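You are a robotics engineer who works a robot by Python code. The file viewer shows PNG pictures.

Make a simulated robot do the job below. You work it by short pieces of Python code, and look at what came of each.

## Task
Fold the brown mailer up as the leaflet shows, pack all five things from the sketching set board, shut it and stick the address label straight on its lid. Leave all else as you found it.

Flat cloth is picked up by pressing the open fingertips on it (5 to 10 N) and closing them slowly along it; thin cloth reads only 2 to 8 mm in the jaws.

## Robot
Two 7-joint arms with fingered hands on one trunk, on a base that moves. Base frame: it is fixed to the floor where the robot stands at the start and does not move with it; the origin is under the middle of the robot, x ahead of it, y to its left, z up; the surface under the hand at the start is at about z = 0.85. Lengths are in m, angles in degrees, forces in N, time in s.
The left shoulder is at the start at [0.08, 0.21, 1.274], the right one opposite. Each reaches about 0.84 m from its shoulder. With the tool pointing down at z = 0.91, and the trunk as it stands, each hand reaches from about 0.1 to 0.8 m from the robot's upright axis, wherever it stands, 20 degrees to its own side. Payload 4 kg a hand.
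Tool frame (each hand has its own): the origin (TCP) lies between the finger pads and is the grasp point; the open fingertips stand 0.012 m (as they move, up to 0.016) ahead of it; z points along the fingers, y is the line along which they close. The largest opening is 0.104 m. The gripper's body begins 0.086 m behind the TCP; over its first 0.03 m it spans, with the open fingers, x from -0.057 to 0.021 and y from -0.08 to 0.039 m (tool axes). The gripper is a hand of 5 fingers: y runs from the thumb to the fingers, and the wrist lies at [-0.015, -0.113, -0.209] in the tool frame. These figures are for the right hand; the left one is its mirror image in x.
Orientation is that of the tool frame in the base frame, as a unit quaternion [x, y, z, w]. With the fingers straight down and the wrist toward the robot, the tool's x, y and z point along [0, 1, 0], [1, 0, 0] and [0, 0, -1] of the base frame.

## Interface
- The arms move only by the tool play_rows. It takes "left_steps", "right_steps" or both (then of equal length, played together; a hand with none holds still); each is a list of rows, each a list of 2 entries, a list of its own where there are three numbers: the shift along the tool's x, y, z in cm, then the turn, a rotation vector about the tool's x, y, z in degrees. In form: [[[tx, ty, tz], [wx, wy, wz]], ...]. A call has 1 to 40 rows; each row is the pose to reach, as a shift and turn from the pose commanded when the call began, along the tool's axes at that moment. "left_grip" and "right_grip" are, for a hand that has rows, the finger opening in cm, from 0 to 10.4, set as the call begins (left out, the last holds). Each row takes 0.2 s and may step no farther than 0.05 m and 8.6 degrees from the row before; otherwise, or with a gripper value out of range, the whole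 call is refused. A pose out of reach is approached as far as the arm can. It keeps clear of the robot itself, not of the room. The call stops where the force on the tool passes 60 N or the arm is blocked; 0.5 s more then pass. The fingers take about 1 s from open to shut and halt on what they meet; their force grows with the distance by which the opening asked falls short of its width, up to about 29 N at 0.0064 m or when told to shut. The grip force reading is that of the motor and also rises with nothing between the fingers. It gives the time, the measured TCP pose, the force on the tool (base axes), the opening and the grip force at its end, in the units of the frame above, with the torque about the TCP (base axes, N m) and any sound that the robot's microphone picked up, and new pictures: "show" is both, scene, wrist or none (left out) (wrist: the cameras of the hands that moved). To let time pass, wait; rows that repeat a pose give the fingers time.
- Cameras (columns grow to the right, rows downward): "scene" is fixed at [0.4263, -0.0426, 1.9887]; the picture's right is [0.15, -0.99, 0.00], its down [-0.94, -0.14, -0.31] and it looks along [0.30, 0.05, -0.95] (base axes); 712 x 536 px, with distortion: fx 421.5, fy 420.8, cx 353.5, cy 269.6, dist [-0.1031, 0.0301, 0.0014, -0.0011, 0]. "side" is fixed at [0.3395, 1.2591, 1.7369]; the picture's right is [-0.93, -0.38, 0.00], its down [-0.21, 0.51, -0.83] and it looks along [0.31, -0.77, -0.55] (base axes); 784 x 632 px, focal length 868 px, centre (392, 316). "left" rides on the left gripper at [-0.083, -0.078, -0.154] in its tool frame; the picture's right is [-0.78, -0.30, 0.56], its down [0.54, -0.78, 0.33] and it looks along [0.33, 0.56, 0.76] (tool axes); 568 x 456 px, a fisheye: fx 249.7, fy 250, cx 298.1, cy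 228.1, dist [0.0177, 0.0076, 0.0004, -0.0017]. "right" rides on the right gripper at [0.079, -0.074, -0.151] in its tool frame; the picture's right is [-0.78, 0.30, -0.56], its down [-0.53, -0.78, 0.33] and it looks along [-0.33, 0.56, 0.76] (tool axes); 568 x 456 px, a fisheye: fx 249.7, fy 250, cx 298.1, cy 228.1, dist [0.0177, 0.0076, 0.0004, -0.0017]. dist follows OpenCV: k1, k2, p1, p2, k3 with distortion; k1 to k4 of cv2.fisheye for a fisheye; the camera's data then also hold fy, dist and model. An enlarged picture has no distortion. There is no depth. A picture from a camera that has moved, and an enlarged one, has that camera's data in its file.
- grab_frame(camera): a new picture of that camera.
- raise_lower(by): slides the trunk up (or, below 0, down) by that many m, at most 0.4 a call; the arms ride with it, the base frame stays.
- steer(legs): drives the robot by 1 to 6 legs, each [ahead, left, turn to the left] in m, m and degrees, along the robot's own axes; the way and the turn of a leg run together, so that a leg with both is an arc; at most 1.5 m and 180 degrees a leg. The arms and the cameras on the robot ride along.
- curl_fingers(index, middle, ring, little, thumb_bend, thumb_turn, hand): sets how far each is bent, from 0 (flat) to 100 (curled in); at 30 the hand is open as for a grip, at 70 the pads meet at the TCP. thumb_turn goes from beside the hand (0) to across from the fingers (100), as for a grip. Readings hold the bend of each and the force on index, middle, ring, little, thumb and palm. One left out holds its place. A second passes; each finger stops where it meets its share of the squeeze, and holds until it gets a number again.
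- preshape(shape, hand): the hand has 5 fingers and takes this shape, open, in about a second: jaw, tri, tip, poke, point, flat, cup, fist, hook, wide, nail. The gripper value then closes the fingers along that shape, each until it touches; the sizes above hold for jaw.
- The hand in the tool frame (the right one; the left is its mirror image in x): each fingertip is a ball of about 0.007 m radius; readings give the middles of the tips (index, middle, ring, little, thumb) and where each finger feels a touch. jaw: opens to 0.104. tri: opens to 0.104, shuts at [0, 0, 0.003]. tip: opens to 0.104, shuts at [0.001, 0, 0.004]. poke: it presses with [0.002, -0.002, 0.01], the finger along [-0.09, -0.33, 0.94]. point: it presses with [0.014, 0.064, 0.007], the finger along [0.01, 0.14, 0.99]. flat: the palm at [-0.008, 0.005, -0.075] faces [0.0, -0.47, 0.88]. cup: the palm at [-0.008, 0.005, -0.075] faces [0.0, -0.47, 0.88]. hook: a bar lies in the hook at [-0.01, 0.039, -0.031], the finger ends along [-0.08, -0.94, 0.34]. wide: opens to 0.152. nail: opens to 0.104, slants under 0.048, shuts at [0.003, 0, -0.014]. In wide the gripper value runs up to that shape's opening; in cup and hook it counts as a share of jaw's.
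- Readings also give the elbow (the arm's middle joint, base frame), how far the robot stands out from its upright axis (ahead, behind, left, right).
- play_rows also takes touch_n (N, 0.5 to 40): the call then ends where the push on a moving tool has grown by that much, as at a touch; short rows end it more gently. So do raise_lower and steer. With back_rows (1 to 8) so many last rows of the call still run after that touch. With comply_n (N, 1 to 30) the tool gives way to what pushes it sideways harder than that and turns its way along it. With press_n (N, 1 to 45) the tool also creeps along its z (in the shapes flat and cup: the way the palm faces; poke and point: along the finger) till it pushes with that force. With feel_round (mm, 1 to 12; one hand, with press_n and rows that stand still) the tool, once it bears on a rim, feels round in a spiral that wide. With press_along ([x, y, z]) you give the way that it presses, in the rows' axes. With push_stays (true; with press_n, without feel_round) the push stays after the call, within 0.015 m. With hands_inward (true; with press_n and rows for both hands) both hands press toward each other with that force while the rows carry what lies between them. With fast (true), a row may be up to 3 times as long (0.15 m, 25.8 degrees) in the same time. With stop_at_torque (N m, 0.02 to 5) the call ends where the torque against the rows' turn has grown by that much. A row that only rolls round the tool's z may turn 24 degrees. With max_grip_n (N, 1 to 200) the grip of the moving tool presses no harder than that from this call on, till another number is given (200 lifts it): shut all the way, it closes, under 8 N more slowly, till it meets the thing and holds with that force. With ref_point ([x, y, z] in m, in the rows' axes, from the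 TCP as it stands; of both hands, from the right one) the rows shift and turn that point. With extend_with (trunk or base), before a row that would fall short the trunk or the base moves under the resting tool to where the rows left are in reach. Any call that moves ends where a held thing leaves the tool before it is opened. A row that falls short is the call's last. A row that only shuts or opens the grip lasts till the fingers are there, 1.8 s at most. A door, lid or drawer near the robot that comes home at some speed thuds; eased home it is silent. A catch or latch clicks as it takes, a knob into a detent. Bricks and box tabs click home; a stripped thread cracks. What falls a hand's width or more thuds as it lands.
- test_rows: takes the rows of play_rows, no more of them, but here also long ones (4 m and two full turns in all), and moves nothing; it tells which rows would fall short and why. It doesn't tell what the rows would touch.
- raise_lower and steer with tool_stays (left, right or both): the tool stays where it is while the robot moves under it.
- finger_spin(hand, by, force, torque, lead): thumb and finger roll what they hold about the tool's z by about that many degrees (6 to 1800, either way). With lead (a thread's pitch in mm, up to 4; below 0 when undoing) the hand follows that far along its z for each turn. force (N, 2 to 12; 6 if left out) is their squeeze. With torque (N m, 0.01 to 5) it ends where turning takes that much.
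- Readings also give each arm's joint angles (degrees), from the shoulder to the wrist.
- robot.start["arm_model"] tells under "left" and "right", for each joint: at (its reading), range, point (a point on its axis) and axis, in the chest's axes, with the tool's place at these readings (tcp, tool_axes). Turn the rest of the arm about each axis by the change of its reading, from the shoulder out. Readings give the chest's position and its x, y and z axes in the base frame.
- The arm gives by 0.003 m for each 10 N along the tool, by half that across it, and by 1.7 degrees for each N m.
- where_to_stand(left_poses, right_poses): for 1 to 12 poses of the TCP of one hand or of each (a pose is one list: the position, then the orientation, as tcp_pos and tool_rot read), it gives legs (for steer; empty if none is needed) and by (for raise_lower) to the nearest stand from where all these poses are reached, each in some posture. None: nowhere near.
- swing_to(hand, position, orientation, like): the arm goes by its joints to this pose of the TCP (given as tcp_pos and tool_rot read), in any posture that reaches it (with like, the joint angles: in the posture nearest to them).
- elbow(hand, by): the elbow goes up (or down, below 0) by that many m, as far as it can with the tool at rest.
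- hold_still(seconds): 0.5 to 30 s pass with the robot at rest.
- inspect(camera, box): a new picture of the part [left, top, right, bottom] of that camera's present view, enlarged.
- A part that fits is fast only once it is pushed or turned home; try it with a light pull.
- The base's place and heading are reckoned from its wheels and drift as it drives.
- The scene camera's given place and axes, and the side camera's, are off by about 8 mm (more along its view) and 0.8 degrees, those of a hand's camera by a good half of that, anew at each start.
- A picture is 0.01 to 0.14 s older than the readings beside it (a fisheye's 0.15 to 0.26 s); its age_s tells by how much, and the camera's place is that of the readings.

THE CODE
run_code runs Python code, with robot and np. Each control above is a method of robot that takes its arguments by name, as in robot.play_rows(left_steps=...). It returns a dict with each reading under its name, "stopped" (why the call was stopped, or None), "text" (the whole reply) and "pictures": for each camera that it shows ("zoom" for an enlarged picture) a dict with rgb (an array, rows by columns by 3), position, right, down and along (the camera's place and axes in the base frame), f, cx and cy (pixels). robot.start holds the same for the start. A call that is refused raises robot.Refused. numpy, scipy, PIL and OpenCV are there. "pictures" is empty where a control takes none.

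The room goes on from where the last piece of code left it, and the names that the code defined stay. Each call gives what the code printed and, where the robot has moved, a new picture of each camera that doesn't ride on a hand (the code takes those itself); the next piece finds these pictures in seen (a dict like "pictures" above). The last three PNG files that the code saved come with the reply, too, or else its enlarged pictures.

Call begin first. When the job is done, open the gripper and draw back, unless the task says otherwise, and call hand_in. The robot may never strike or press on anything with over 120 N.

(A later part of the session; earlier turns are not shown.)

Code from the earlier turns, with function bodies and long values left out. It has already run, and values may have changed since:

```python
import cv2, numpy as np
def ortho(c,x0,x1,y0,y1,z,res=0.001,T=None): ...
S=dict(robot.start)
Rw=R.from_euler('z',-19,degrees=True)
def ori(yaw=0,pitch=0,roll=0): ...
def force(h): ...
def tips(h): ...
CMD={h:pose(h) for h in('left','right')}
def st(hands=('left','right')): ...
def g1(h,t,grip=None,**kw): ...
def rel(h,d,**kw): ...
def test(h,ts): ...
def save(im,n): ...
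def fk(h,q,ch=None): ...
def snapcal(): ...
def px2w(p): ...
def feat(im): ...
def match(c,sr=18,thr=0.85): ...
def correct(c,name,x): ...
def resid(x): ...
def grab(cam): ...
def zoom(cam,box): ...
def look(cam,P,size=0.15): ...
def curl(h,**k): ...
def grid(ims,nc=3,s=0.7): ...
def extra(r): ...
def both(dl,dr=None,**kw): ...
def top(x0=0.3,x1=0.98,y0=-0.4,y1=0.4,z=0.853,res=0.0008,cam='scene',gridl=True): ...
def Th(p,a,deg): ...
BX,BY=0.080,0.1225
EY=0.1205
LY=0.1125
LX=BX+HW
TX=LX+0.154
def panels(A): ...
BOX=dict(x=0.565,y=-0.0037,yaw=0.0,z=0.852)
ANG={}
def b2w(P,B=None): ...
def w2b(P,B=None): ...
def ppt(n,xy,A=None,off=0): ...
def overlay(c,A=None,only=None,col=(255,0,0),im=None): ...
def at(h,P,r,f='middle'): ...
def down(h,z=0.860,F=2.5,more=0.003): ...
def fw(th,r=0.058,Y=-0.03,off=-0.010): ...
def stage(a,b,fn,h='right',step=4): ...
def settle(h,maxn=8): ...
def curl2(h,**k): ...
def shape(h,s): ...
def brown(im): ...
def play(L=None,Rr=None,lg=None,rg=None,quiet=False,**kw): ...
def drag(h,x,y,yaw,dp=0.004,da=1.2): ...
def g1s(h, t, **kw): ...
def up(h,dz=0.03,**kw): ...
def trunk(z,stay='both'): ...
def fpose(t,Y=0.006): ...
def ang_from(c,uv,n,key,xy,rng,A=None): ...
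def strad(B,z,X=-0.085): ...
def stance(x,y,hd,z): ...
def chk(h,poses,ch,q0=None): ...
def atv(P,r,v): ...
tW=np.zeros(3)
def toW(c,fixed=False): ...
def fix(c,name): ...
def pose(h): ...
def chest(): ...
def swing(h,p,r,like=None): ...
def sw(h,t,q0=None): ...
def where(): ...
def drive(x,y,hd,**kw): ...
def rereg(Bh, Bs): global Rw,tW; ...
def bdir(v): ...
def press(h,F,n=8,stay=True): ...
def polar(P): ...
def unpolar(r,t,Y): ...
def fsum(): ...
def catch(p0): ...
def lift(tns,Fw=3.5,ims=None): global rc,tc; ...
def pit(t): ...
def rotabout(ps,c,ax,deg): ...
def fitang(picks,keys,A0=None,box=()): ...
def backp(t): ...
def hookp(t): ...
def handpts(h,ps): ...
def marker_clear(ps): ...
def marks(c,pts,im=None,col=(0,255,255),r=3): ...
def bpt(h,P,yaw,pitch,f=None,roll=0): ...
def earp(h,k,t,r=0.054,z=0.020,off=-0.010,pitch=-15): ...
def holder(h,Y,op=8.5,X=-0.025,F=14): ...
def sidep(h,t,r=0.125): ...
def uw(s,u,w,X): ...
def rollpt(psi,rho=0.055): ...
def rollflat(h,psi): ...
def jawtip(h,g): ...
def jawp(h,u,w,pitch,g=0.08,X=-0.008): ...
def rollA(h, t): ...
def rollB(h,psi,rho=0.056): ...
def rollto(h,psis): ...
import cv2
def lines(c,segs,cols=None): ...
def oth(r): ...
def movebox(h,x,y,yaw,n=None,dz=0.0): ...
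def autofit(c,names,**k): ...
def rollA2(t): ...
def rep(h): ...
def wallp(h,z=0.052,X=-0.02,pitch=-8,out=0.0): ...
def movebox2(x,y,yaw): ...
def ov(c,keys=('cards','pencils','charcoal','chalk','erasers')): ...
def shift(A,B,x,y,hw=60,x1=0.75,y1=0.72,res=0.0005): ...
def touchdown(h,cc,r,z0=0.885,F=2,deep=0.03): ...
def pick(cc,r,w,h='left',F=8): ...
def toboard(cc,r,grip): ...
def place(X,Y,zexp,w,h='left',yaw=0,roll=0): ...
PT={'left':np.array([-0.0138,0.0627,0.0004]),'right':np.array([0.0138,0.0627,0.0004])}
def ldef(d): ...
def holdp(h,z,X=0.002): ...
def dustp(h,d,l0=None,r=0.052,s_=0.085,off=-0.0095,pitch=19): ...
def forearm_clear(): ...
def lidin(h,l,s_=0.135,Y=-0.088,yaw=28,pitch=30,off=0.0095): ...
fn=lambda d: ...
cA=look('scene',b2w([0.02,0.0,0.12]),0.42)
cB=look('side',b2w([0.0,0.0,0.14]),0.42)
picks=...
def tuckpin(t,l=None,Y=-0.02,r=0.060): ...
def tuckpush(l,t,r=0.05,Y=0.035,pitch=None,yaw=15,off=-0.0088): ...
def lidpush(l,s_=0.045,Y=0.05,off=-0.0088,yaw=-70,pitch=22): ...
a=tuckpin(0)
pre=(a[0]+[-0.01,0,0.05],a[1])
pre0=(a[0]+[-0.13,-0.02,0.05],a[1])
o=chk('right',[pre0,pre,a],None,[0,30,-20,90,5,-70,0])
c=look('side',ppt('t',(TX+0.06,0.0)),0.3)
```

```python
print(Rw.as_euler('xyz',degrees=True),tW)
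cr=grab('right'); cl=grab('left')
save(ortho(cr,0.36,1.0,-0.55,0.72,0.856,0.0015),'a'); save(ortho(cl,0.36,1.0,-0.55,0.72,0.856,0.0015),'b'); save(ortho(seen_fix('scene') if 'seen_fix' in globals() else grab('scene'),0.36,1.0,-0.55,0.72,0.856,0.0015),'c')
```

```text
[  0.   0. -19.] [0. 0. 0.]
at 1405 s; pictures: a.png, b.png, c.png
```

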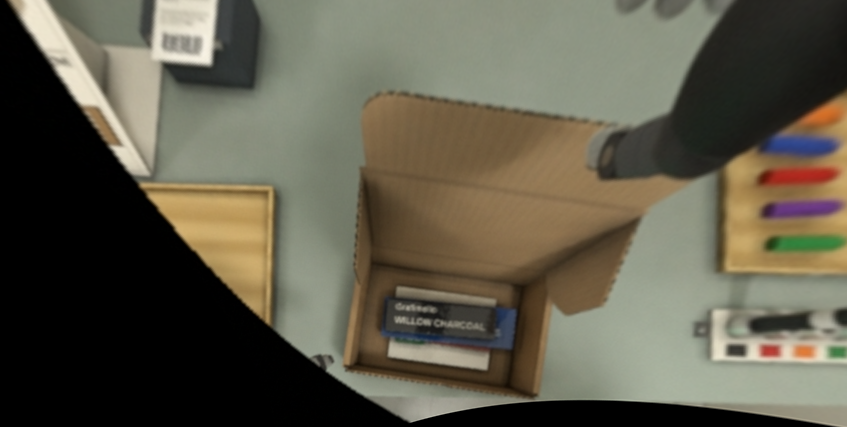

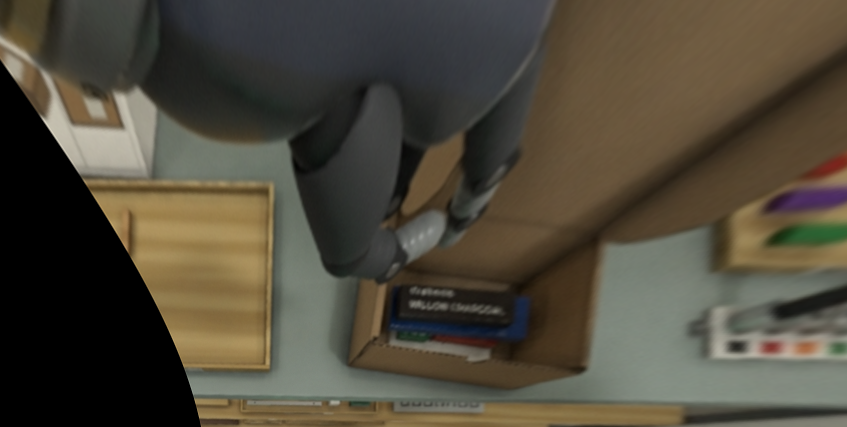

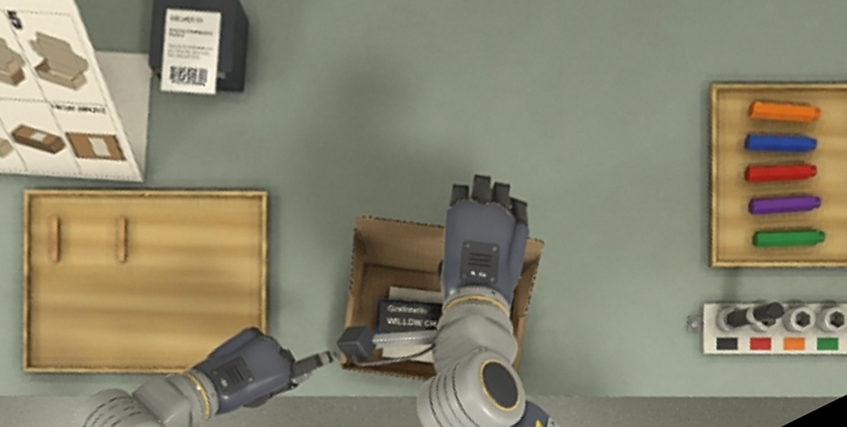

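```python
LM=[(0.705,0.325,0.865),(0.45,0.325,0.865),(0.484,-0.385,0.858),(0.484,-0.46,0.858),(0.605,-0.352,0.865),(0.515,-0.325,0.853),(0.64,0.535,0.864),(0.705,0.68,0.865),(0.45,0.68,0.865)]
g_=lambda I: cv2.GaussianBlur(I.astype(np.float32),(0,0),1.5)
REFP={}
def lmref():
    for P in LM:
        c=look('scene',P,0.2); REFP[P]=g_(ortho(c,P[0]-0.035,P[0]+0.035,P[1]-0.035,P[1]+0.035,P[2],0.0007))
def lmfit(cams,thr=0.8,apply=True):
    A=[];B=[]
    for cam in cams:
        c=grab(cam)
        for P in LM:
            if (np.array(P)-c['position'])@c['along']/np.linalg.norm(np.array(P)-c['position'])<0.45: continue
            W=g_(ortho(c,P[0]-0.063,P[0]+0.063,P[1]-0.063,P[1]+0.063,P[2],0.0007))
            m=cv2.matchTemplate(W,REFP[P],cv2.TM_CCOEFF_NORMED); _,mx,_,(a,b)=cv2.minMaxLoc(m)
            d=np.array([-(b-40)*0.0007,-(a-40)*0.0007])
            print(cam,P,np.round(d*1000,1),round(mx,2))
            if mx>thr: A.append(P[:2]); B.append(np.array(P[:2])+d)
    A=np.array(A);B=np.array(B); a,b=A-A.mean(0),B-B.mean(0)
    th=np.degrees(np.arctan2((a[:,0]*b[:,1]-a[:,1]*b[:,0]).sum(),(a*b).sum())); print('rot',th,'shift',B.mean(0)-A.mean(0),'at',A.mean(0))
    if apply: rereg(dict(x=B.mean(0)[0],y=B.mean(0)[1],yaw=th),dict(x=A.mean(0)[0],y=A.mean(0)[1],yaw=0))
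lmref(); lmfit(('right','left'),apply=False)
```

```text
right (0.705, 0.325, 0.865) [ 6.3 -9.8] 0.89
right (0.484, -0.385, 0.858) [-10.5 -12.6] 0.75
right (0.484, -0.46, 0.858) [-12.6 -11.9] 0.78
right (0.605, -0.352, 0.865) [-9.1 -9.8] 0.78
right (0.515, -0.325, 0.853) [ -8.4 -14. ] 0.77
left (0.705, 0.325, 0.865) [-11.9  -7. ] 0.73
left (0.45, 0.325, 0.865) [  0.7 -28. ] 0.24
left (0.484, -0.385, 0.858) [ -6.3 -10.5] 0.79
left (0.484, -0.46, 0.858) [ -9.1 -11.2] 0.73
left (0.605, -0.352, 0.865) [-11.2   3.5] 0.66
left (0.515, -0.325, 0.853) [ -2.8 -16.1] 0.62
left (0.64, 0.535, 0.864) [-10.5  28. ] 0.15
rot 0.0 shift [ 0.0063 -0.0098] at [0.705 0.325]
at 1405 s; pictures: 1304_zoom.png, 1305_zoom.png, 1306_zoom.png
```

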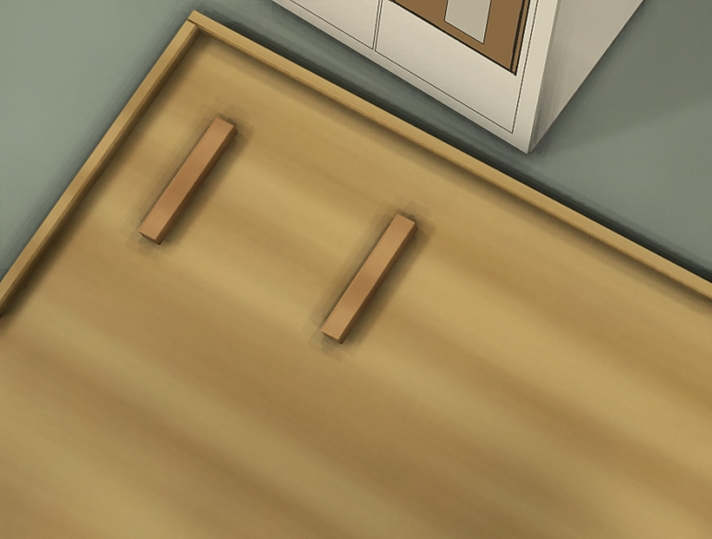

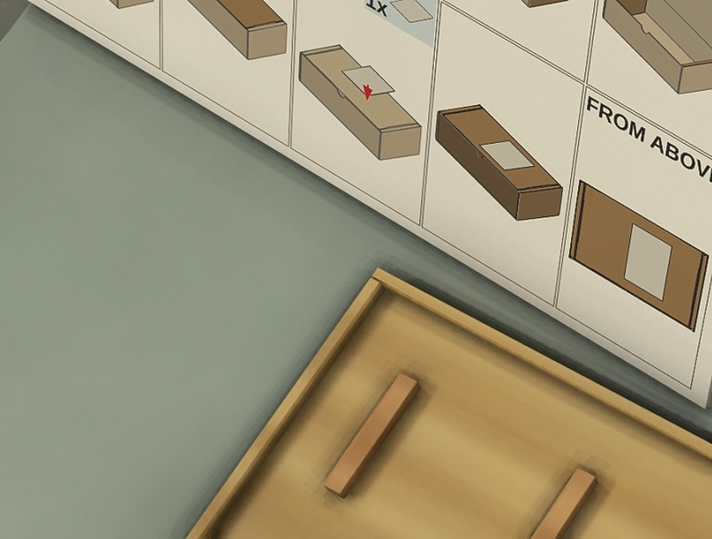

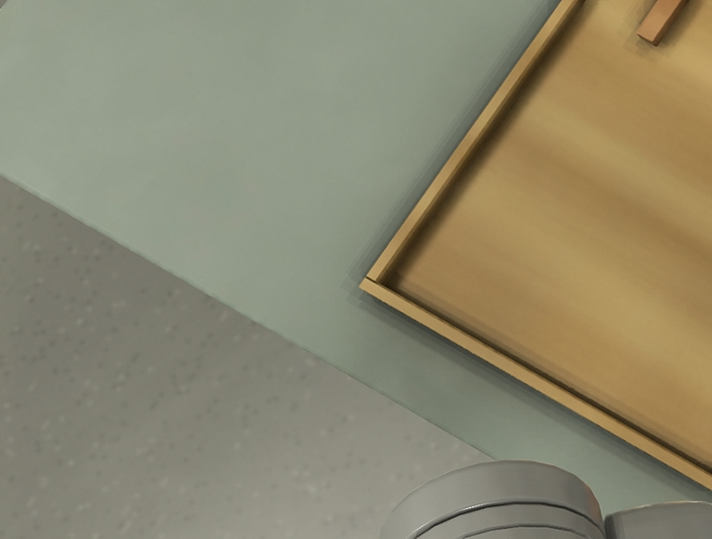

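```python
LM.remove((0.45,0.325,0.865))
lmfit(('right',),thr=0.72)
BOX['x']-=0.002
print(where())
c=look('right',ppt('l',(TX-0.03,0.0)),0.36); save(overlay(c,ANG),'a')
c=look('left',b2w([-0.02,0.05,0.08]),0.25); save(overlay(c,ANG),'b')
```

```text
right (0.705, 0.325, 0.865) [ 6.3 -9.8] 0.89
right (0.484, -0.385, 0.858) [-10.5 -12.6] 0.75
right (0.484, -0.46, 0.858) [-12.6 -11.9] 0.78
right (0.605, -0.352, 0.865) [-9.1 -9.8] 0.79
right (0.515, -0.325, 0.853) [ -8.4 -14. ] 0.77
rot -1.1562298061875458 shift [-0.0069 -0.0116] at [ 0.5586 -0.2394]
(np.float64(-0.05901222385325623), np.float64(0.1768479843713047), np.float64(-13.969325432359682), np.float64(1.2885))
at 1405 s; pictures: a.png, b.png
```

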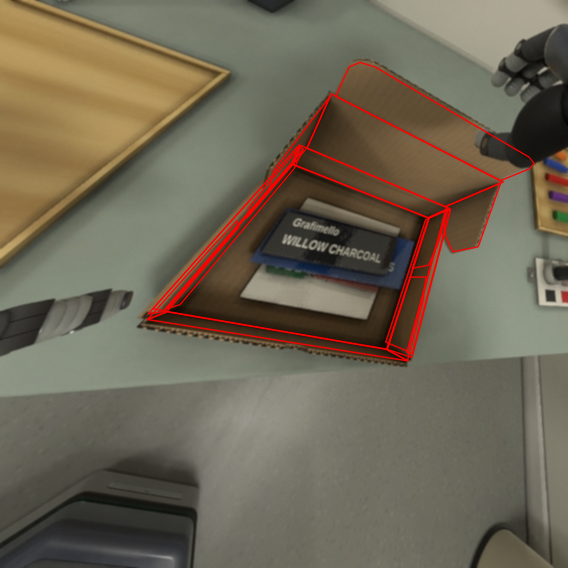

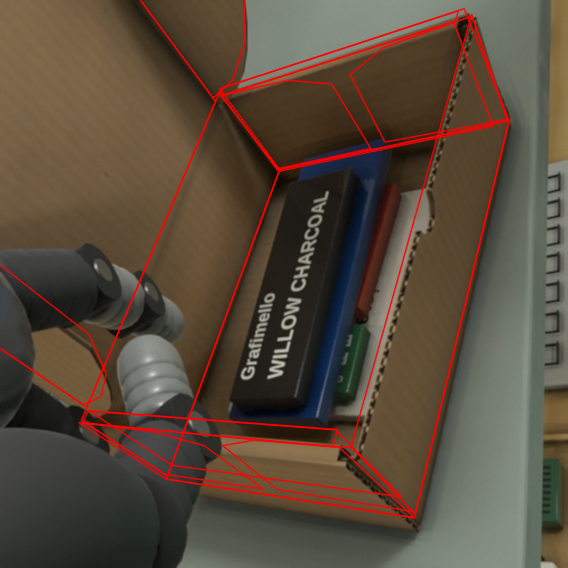

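```python
a=tuckpin(0)
g1('right',(a[0]+[-0.005,0,0.035],a[1]),dp=0.01,quiet=True)
g1('right',a,dp=0.005,touch_n=3)
g1('right',a,grip=0.0,hold=10,max_grip_n=16); print(S['right_touch'])
c=look('side',ppt('t',(TX+0.0,0.0)),0.35); save(overlay(c,ANG),'a')
for u,v in ((0,15),(15,30),(30,45)):
    stage(u,v,tuckpin,'right',step=2.5)
c=look('side',ppt('t',(TX+0.0,0.0)),0.35); save(overlay(c,dict(ANG,l=-5.3,t=45)),'b')
```

```text
right p [0.5894 0.0404 1.1475] ypr [-7.2 17.9 -0.1] err [ 0.9  1.  -0.8] F [-0.2 -0.2 -0.5] w 0.0398 ff [0.1, 0.0, 0.0, 0.0, 0.0, 0.1] j [8.5, 80.4, -71.4, 72.8, 30.3, -71.4, 55.9]
  right p [0.5888 0.0396 1.148 ] ypr [-7.1 17.7 -0.3] err [ 0.2  0.1 -0.3] F [-0.2  0.6  1.5] w 0.0002 ff [6.2, 2.6, 3.5, 3.3, 14.2, 0.0] j [8.6, 80.4, -71.4, 72.9, 30.5, -71.3, 55.5]
[[0.0051, -0.0005, 0.0017], [-0.0115, -0.0016, 0.0024], [-0.0284, -0.0007, -0.0009], [-0.0437, 0.0014, -0.0074], [0.0003, -0.0047, 0.0042]]
15 F [-0.7 -0.8  4.7] ff [6.3, 2.2, 4.0, 6.5, 15.3, 0.1] other [-0.1  0.1  0. ] err [-1.6  0.1  1.8]
30 F [-0.9 -0.8  9.5] ff [6.0, 2.5, 4.0, 8.5, 17.4, 0.0] other [ 1.1 -0.3  0. ] err [-1.5 -1.5  6. ]
45 F [-2.2  0.4 14.8] ff [6.6, 3.5, 5.2, 8.2, 14.5, 0.0] other [-0.   0.1 -0.1] err [-2.  -0.9  9.8]
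at 1418 s; pictures: scene, side, a.png, b.png
```

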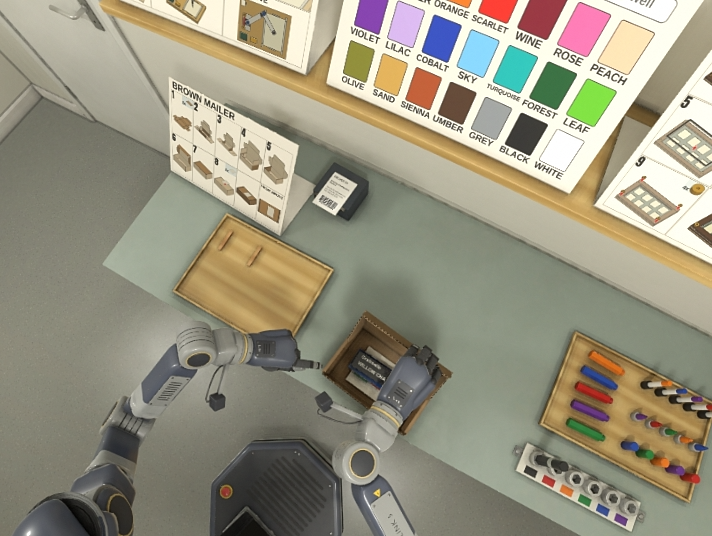

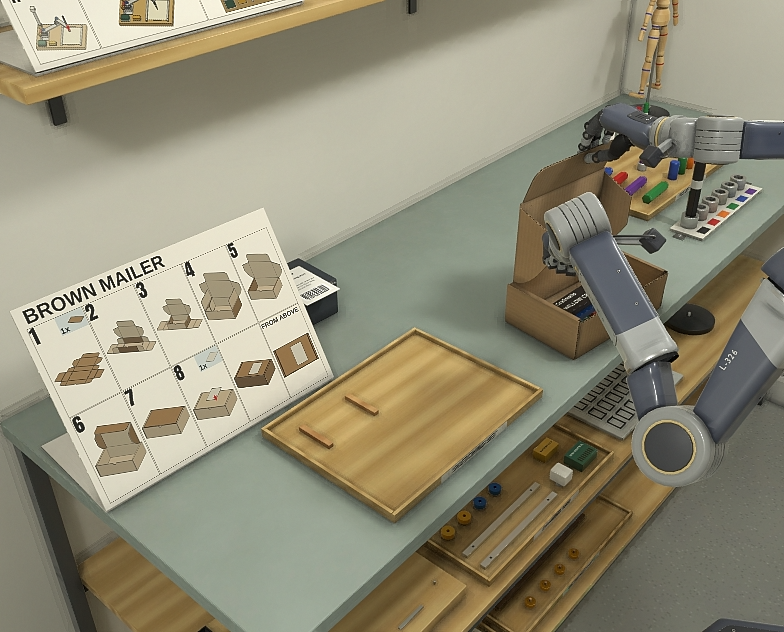

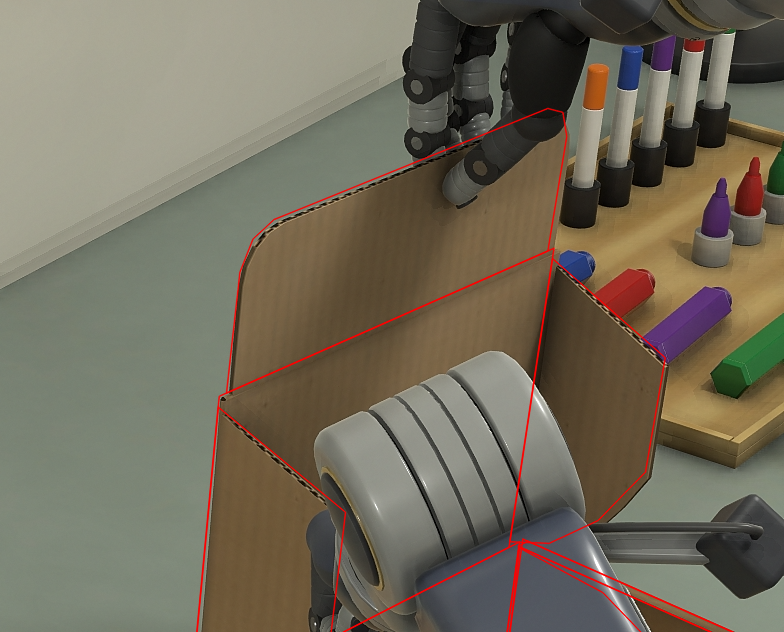

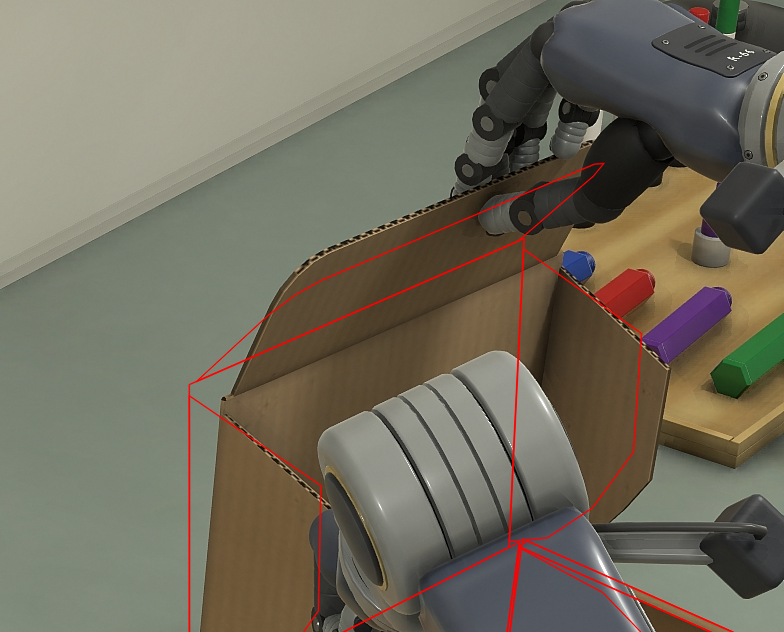

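```python
for u,v in ((45,52),(52,60),(60,70)):
    r=stage(u,v,tuckpin,'right',step=2)
    if force('right')[2]>25 or r['stopped']: break
c=look('side',ppt('t',(TX+0.0,0.0)),0.35); save(overlay(c,dict(ANG,l=np.interp(v,[0,30,100],[1,-4,-10]),t=v)),'b'); print(S['right_touch'])
```

```text
52 F [-1.3 -0.5  9.8] ff [7.9, 4.9, 4.8, 1.1, 12.5, 0.0] other [-0.2 -0.1  0.2] err [-2.5 -0.2  7. ]
60 F [-1.1 -0.1  7.9] ff [8.7, 5.6, 2.4, 2.2, 12.9, 0.0] other [-0.3  0.4  0.3] err [-1.  -0.1  4.8]
70 F [-1.1 -0.6  6.4] ff [9.0, 5.9, 1.8, 1.8, 12.8, 0.0] other [0.  0.9 0. ] err [-0.8 -0.3  3.3]
[[0.0037, 0.0001, 0.0049], [-0.0101, 0.0001, 0.0035], [-0.0272, -0.0004, -0.0012], [-0.0422, -0.0018, -0.0094], [0.0002, -0.0032, 0.0014]]
at 1423 s; pictures: scene, side, b.png
```

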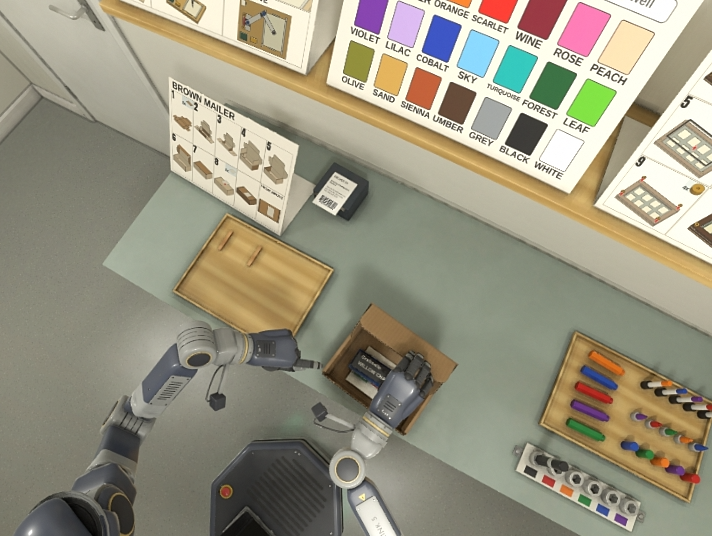

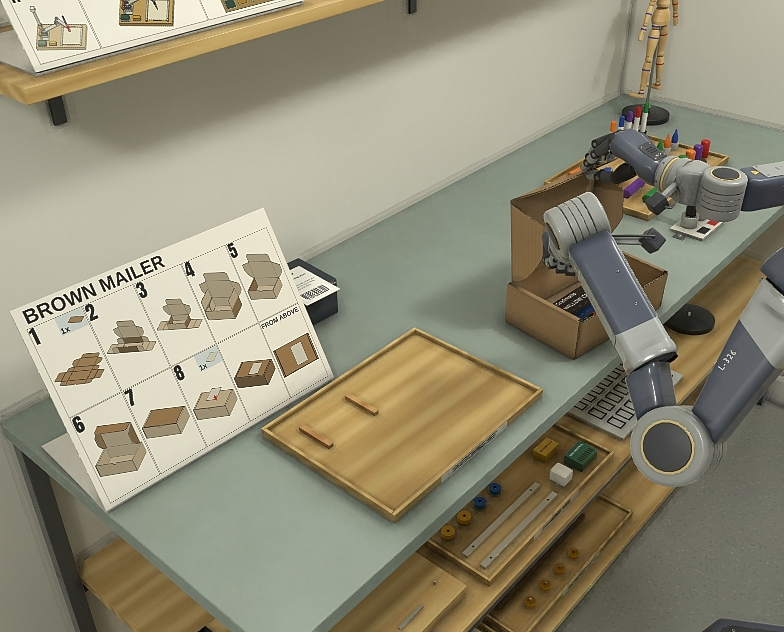

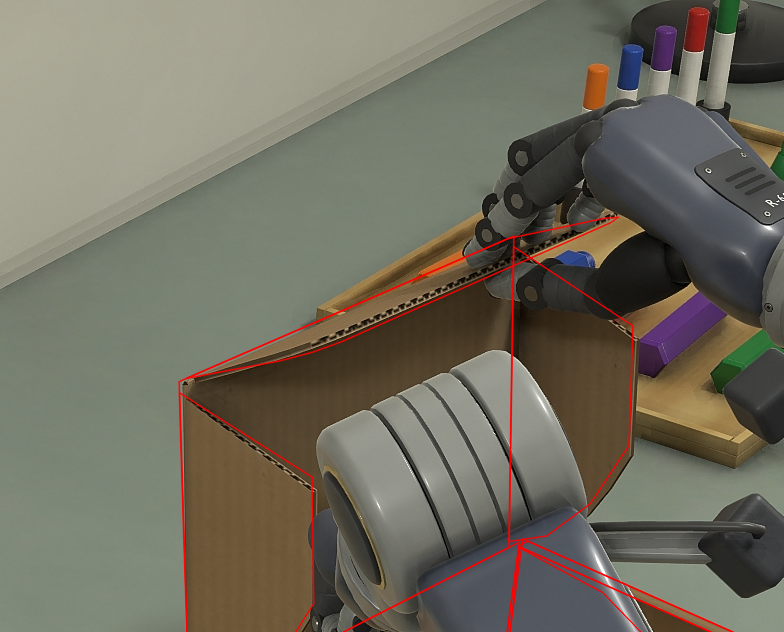

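```python
for u,v in ((70,85),(85,99)):
    r=stage(u,v,tuckpin,'right',step=2.5)
c=look('side',ppt('t',(TX+0.0,0.0)),0.35); save(overlay(c,dict(ANG,l=-10,t=99)),'a')
fn=lambda t: (tuckpin(t,l=-8)[0],tuckpin(max(t,80))[1])
for u,v in ((99,80),(80,72),(72,66)):
    r=stage(u,v,fn,'right',step=3)
    if force('right')[2]<0.7: break
g1s('right',CMD['right'],grip=5.0,hold=6)
g1s('right',CMD['right'][0]+CMD['right'][1].apply([0,0,-0.045]),dp=0.008)
cB=look('side',ppt('t',(TX+0.0,0.0)),0.35); save(overlay(cB,dict(ANG,l=-8,t=68)),'b')
cA=look('scene',b2w([0.02,0.0,0.12]),0.42); save(overlay(cA,dict(ANG,l=-8,t=68)),'c')
```

```text
85 F [-1.2 -2.7  5.9] ff [10.9, 5.6, 1.0, 1.0, 13.4, 0.0] other [ 0.4 -1.   0.6] err [-2.  -1.6  2.8]
99 F [-1.2 -0.3  4.4] ff [12.1, 5.7, 1.1, 0.0, 13.8, 0.0] other [ 0.1 -0.8  0.1] err [-0.8 -1.3  3.1]
80 F [ 0.1 -0.3  2.4] ff [9.5, 4.1, 0.9, 0.4, 13.0, 0.1] other [-0.   0.1  0. ] err [-0.6 -0.   2.1]
72 F [ 0.6 -1.7  0.7] ff [8.2, 3.5, 0.5, 1.2, 12.8, 0.0] other [ 0.3  0.7 -0.5] err [-0.2 -0.5 -0.2]
66 F [-1.   1.1 -0.9] ff [7.3, 2.1, 0.8, 2.6, 13.6, 0.1] other [-0.5  0.1  0.7] err [ 0.1 -0.6  1.3]
  right p [0.5611 0.0424 1.1189] ypr [-7.6 59.2 -0. ] err [ 0.1 -0.7  1.3] F [ 0.3 -0.2 -0.2] w 0.0488 ff [0.0, 0.0, 0.0, 0.0, 0.0, 0.1] j [18.4, 59.2, -92.6, 87.6, -39.4, -65.1, 96.7]
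  right p [0.5219 0.0492 1.1401] ypr [-7.5 59.  -0.1] err [-0.8  1.1 -0.7] F [-0.9  0.3 -0.9] w 0.0488 ff [0.0, 0.0, 0.0, 0.0, 0.0, 0.0] j [21.1, 59.0, -93.4, 97.8, -37.4, -71.0, 90.9]
at 1436 s; pictures: scene, side, a.png, b.png, c.png
```

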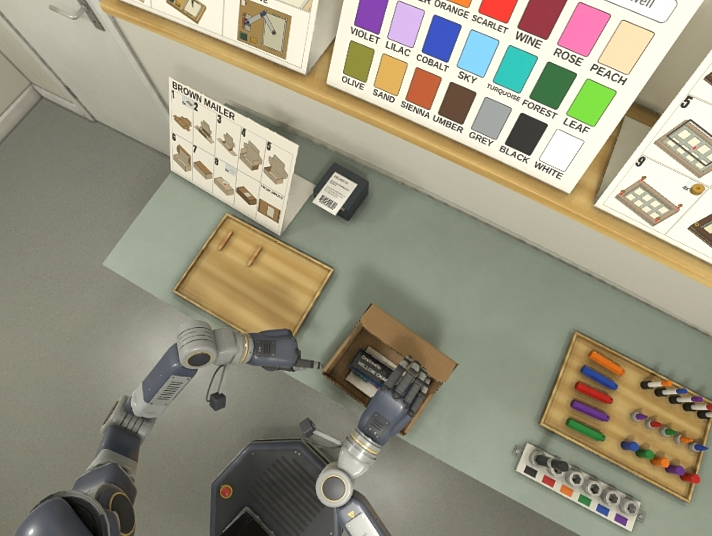

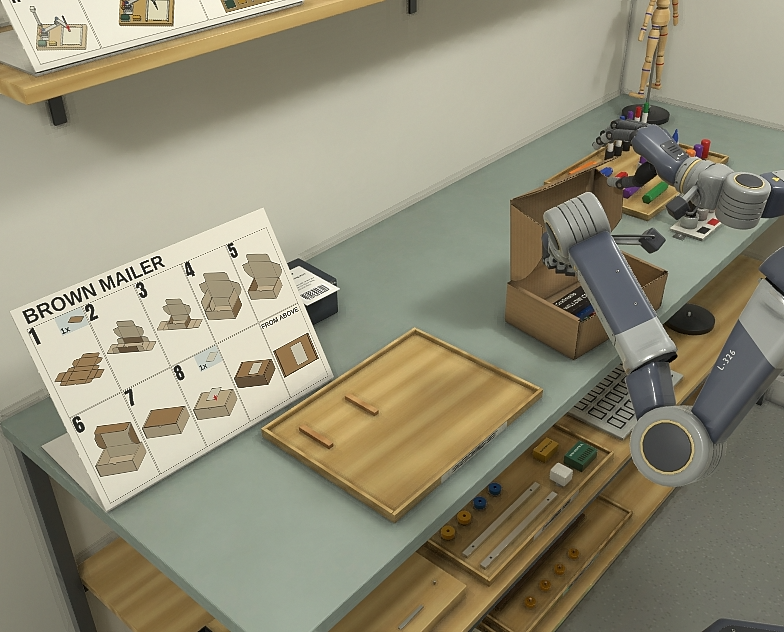

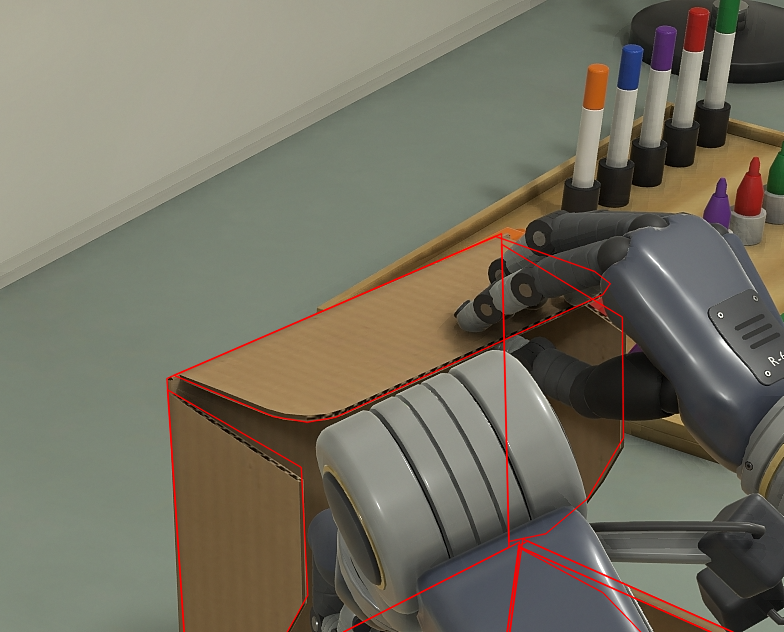

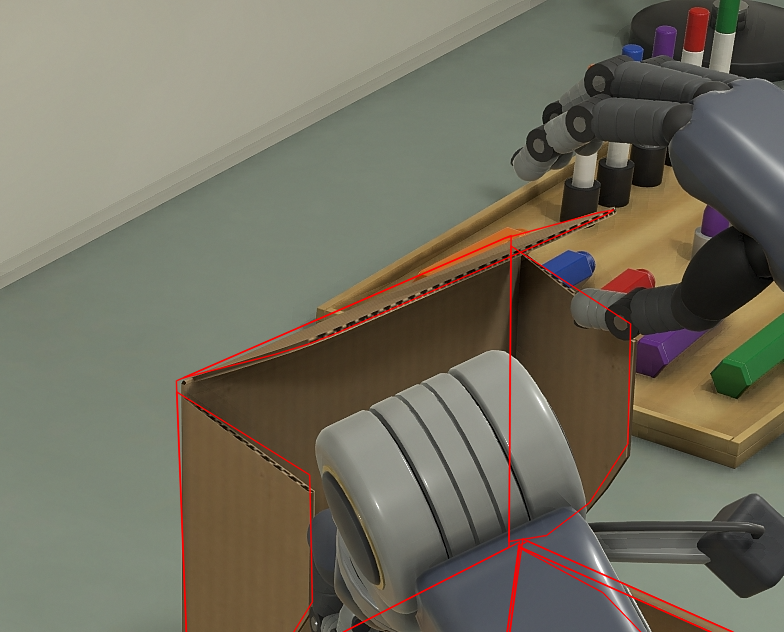

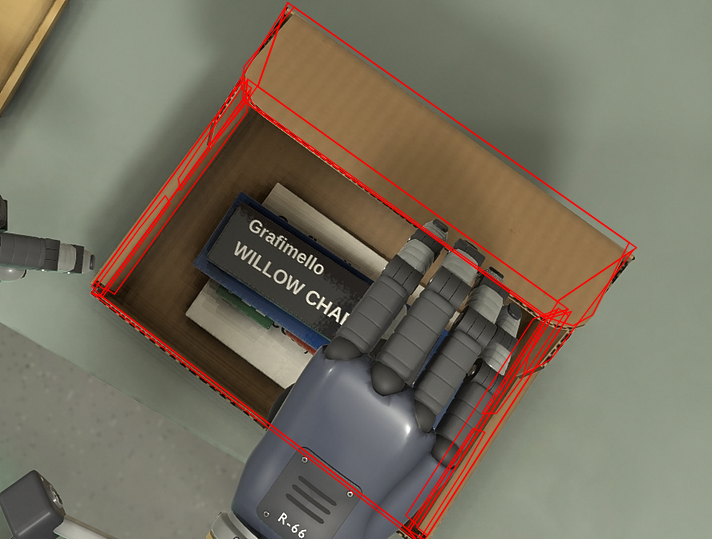

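```python
ANG.update(l=-7,t=67)
rel('left',[0.01,0.04,0.0],quiet=True)
g1s('right',(CMD['right'][0]+[-0.04,0,0.02],ori(0,40)),dp=0.012,quiet=True)
shape('right','point')
def ph1(l):
    t=np.interp(l,[-7,5,25,55],[67,77,85,88]); return tuckpush(l,t,r=np.interp(l,[-7,55],[0.055,0.051]))
a=tuckpush(-7,67,r=0.055,off=-0.035)
g1('right',(a[0]+[-0.02,0,0.01],a[1]),dp=0.015,quiet=True); g1('right',a,dp=0.01,quiet=True)
g1('right',ph1(-7),dp=0.004,touch_n=2.5)
for u,v in ((-7,10),(10,25)):
    stage(u,v,ph1,'right',step=1.5); print(S['right_touch'][0])
c=look('side',b2w([0,0,0.14]),0.38); save(overlay(c,dict(ANG,l=25,t=85)),'a')
c=look('scene',b2w([0.0,0.0,0.12]),0.42); save(overlay(c,dict(ANG,l=25,t=85)),'b')
```

```text
right [29.0, 100.0, 100.0, 100.0, 99.0, 87.0] [[0.0139, 0.0627, -0.0002], [-0.0098, -0.0063, -0.0573], [-0.0258, -0.0102, -0.0622], [-0.0372, -0.0104, -0.0679], [0.0164, 0.0308, -0.026]]
  right p [0.5244 0.0755 1.0862] ypr [ 7.2 32.   0.1] err [-0.4 -0.5  0. ] F [ 0.6 -0.2  0. ] w 0.0961 ff [0.1, 0.0, 0.0, 0.0, 0.0, 0.1] j [22.7, 66.4, -86.5, 95.7, 6.8, -55.6, 67.4]
10 F [0.1 0.9 1.7] ff [1.3, 0.1, 0.0, 0.1, 0.0, 0.0] other [-0.  -0.5 -0.2] err [-1.3 -0.5  0.5]
[0.0137, 0.0588, 0.005]
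25 F [0.2 0.7 2.4] ff [2.4, 0.0, 0.0, 0.1, 0.0, 0.1] other [ 0.3  0.7 -0.9] err [0.3 0.  1.2]
[0.0129, 0.0584, 0.0043]
at 1451 s; pictures: scene, side, a.png, b.png
```

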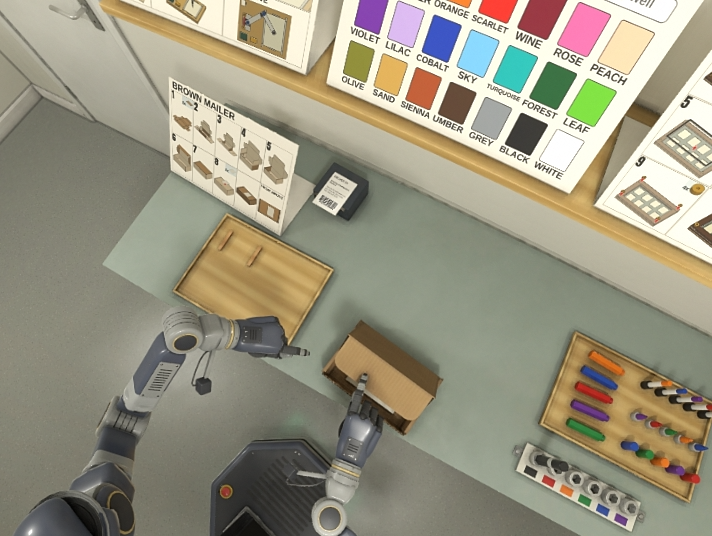

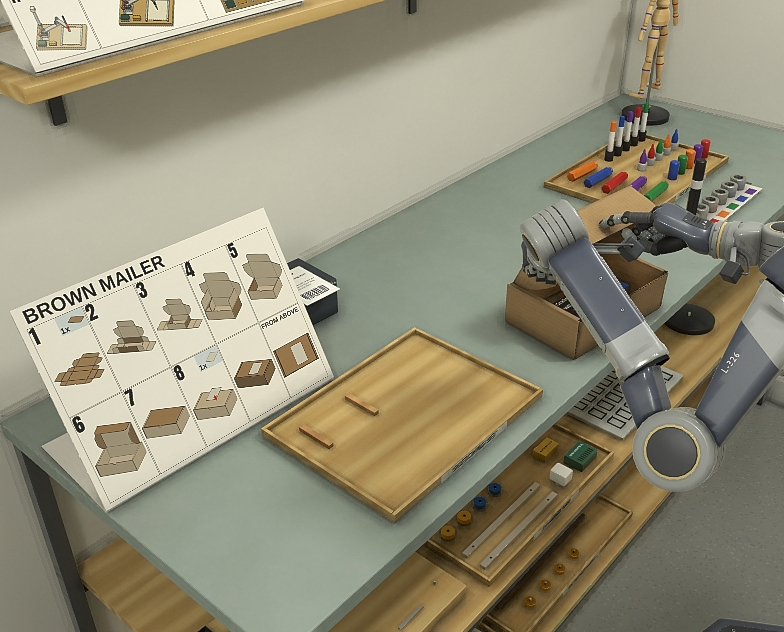

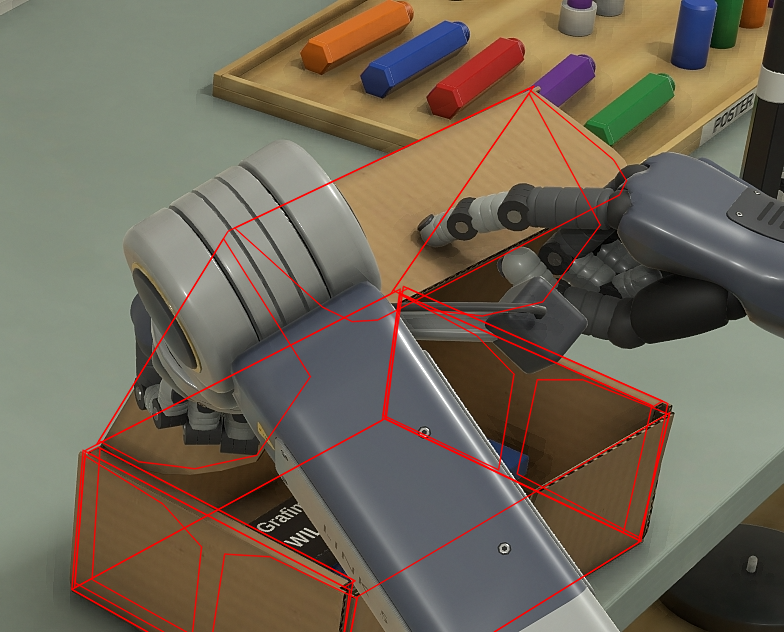

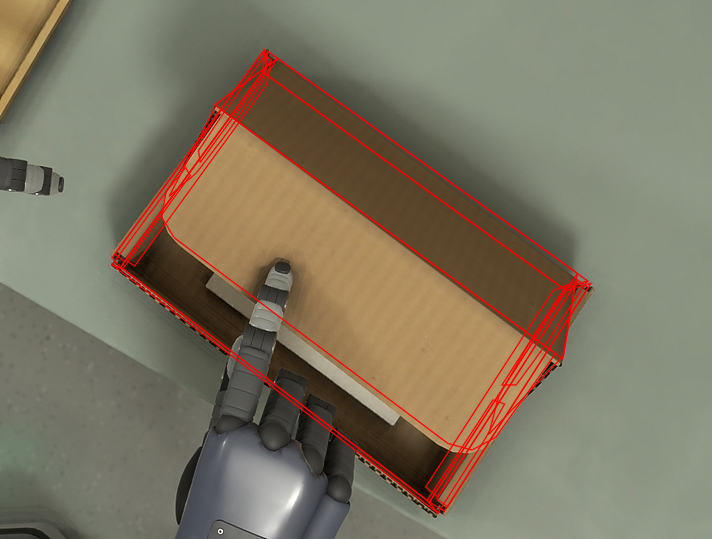

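```python
for u,v in ((25,35),(35,44),(44,52)):
    stage(u,v,ph1,'right',step=1.5); print(S['right_touch'][0],S['right_joint angles'])
    if S['right_finger forces'][0]>6: break
a=lidpush(52,off=-0.03); pre=(a[0]+[0,0.05,0.04],a[1]); pre0=(np.array([CMD['left'][0][0]+0.05,0.27,1.06]),a[1])
print(chk('left',[pre0,pre,a],None,S['left_joint angles']))
g1('left',pre0,dp=0.015,quiet=True); g1('left',pre,dp=0.015,quiet=True); g1('left',a,dp=0.01)
c=look('side',b2w([0,0,0.12]),0.38); save(overlay(c,dict(ANG,l=52,t=88)),'a')
c=look('scene',b2w([0.0,0.0,0.12]),0.42); save(overlay(c,dict(ANG,l=52,t=88)),'b')
c=look('left',b2w([-0.03,0.08,0.11]),0.25); save(overlay(c,dict(ANG,l=52,t=88),only=('f','l','t','dL','pL')),'c')
```

```text
35 F [-0.2  0.8  3.2] ff [2.4, 0.1, 0.0, 0.1, 0.0, 0.0] other [ 0.4  0.3 -0.2] err [-0.   0.4  1. ]
[0.0134, 0.0613, 0.0052] [42.8, 39.0, -115.6, 101.7, -54.8, -52.7, 94.8]
44 F [-1.5  0.2  2.2] ff [2.6, 0.1, 0.1, 0.0, 0.0, 0.0] other [ 0.5 -0.5  1.3] err [-0.2  0.7  1.5]
[0.0133, 0.0612, 0.0052] [45.1, 36.6, -121.8, 96.8, -66.9, -54.4, 104.7]
52 F [-0.6  1.8  2.2] ff [2.6, 0.0, 0.0, 0.0, 0.0, 0.0] other [ 0.1 -0.5 -0.2] err [-1.  -0.1  0.4]
[0.0131, 0.0608, 0.0052] [44.9, 34.8, -125.7, 90.8, -75.8, -57.6, 113.7]
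[(np.float64(0.0), np.float64(37.0), array([ 61.,  52., -57.,  82.,  95., -78., -58.]), array([0.21, 0.54, 1.1 ])), (np.float64(0.0), np.float64(44.0), array([ 40.,  56., -52.,  54.,  96., -71., -72.]), array([0.27, 0.48, 1.11])), (np.float64(0.0), np.float64(47.0), array([ 33.,  52., -49.,  49.,  92., -65., -74.]), array([0.28, 0.45, 1.1 ]))]
  left p [0.5867 0.1699 0.9587] ypr [-77.2  22.1  -0.2] err [ 1.  -0.5 -0.6] F [-0.1  0.3  0.2] w 0.0959 ff [0.1, 0.0, 0.1, 0.1, 0.1, 0.0] j [32.6, 51.5, -47.9, 50.7, 90.7, -65.8, -73.3]
at 1463 s; pictures: scene, side, a.png, b.png, c.png
```

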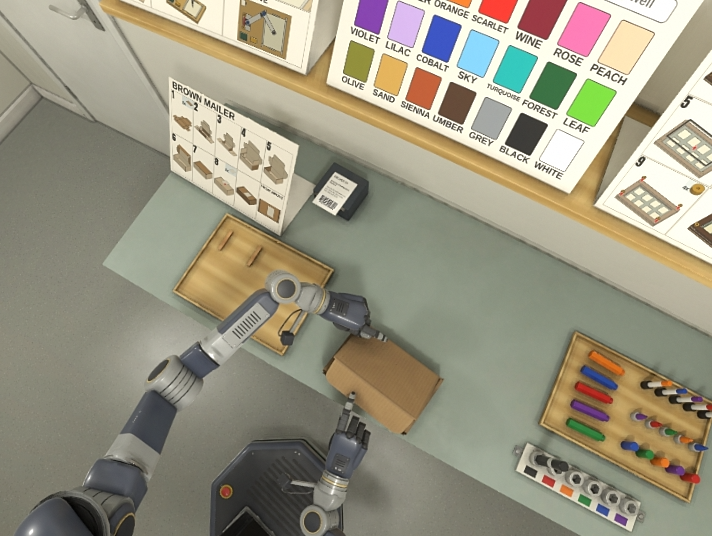

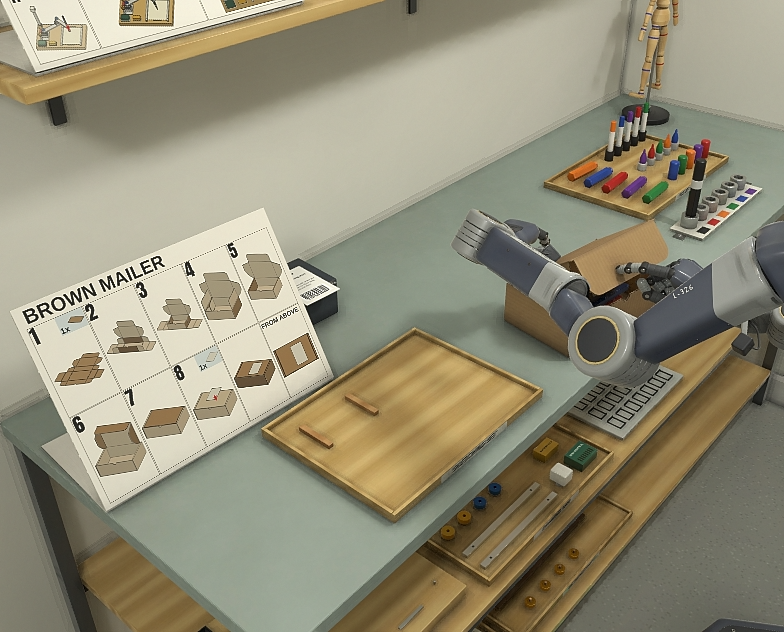

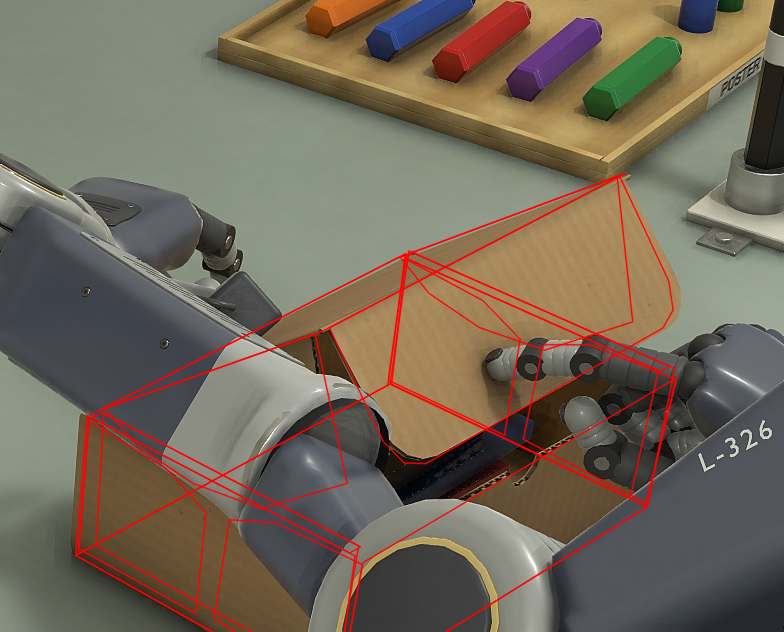

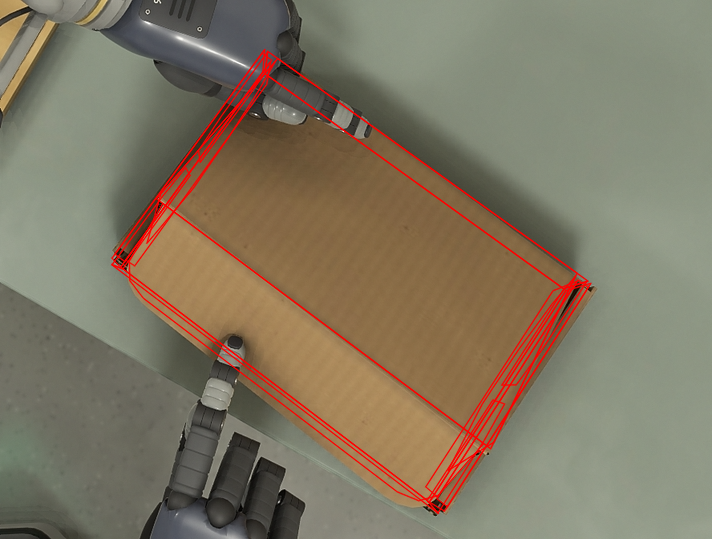

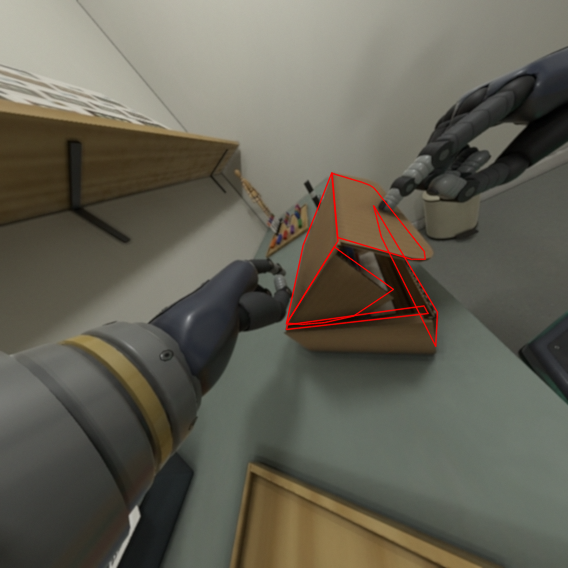

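```python
g1('left',lidpush(52,off=-0.014),dp=0.004,quiet=True)
g1('left',lidpush(55),dp=0.001,touch_n=2.5); print(w2b(tips('left'))[0], w2b(ppt('l',(LX+0.045,0.05),dict(ANG,l=52),-0.0088)))
def two(l0,l1,t0,t1,n,lead=3):
    L=[lidpush(l+lead) for l in np.linspace(l0,l1,n+1)[1:]]; Rr=[tuckpush(l,t,r=0.05) for l,t in zip(np.linspace(l0,l1,n+1)[1:],np.linspace(t0,t1,n+1)[1:])]
    r=play(L+[L[-1]]*3,Rr+[Rr[-1]]*3,quiet=True)
    print(l1,t1,'L',np.round(force('left'),1),S['left_finger forces'][0],'R',np.round(force('right'),1),S['right_finger forces'][0],S['right_touch'][0]); return r
two(52,56,88,96,8); two(56,59,96,105,8)
def views(l,t):
    A=dict(ANG,l=l,t=t)
    c=look('left',b2w([-0.07,0.1,0.09]),0.10); save(overlay(c,A,only=('f','l','t')),'a')
    c=look('scene',b2w([0.0,0.0,0.1]),0.38); save(overlay(c,A,only=('f','l','t','b')),'b')
    c=look('side',b2w([-0.06,-0.03,0.1]),0.22); save(overlay(c,A,only=('f','l','t')),'c')
views(59,104)
```

```text
left p [0.5719 0.1703 0.9411] ypr [-77.2  22.1  -0.2] err [ 0.9 -2.   0.1] F [ 1.5 -0.5  1.9] w 0.0959 ff [0.0, 0.0, 0.0, 0.0, 2.9, 0.1] j [34.5, 47.9, -48.4, 53.7, 89.2, -65.2, -73.8]
[0.05   0.0486 0.1124] [0.0504 0.05   0.1137]
56 96 L [-0.3 -0.5  0.8] 0.1 R [-2.2  0.6  0.7] 2.4 [0.0118, 0.0616, 0.005]
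59 105 L [-1.1 -1.  -0.3] 0.0 R [-2.9  0.   1.4] 2.1 [0.0117, 0.0608, 0.0056]
at 1471 s; pictures: scene, side, a.png, b.png, c.png
```

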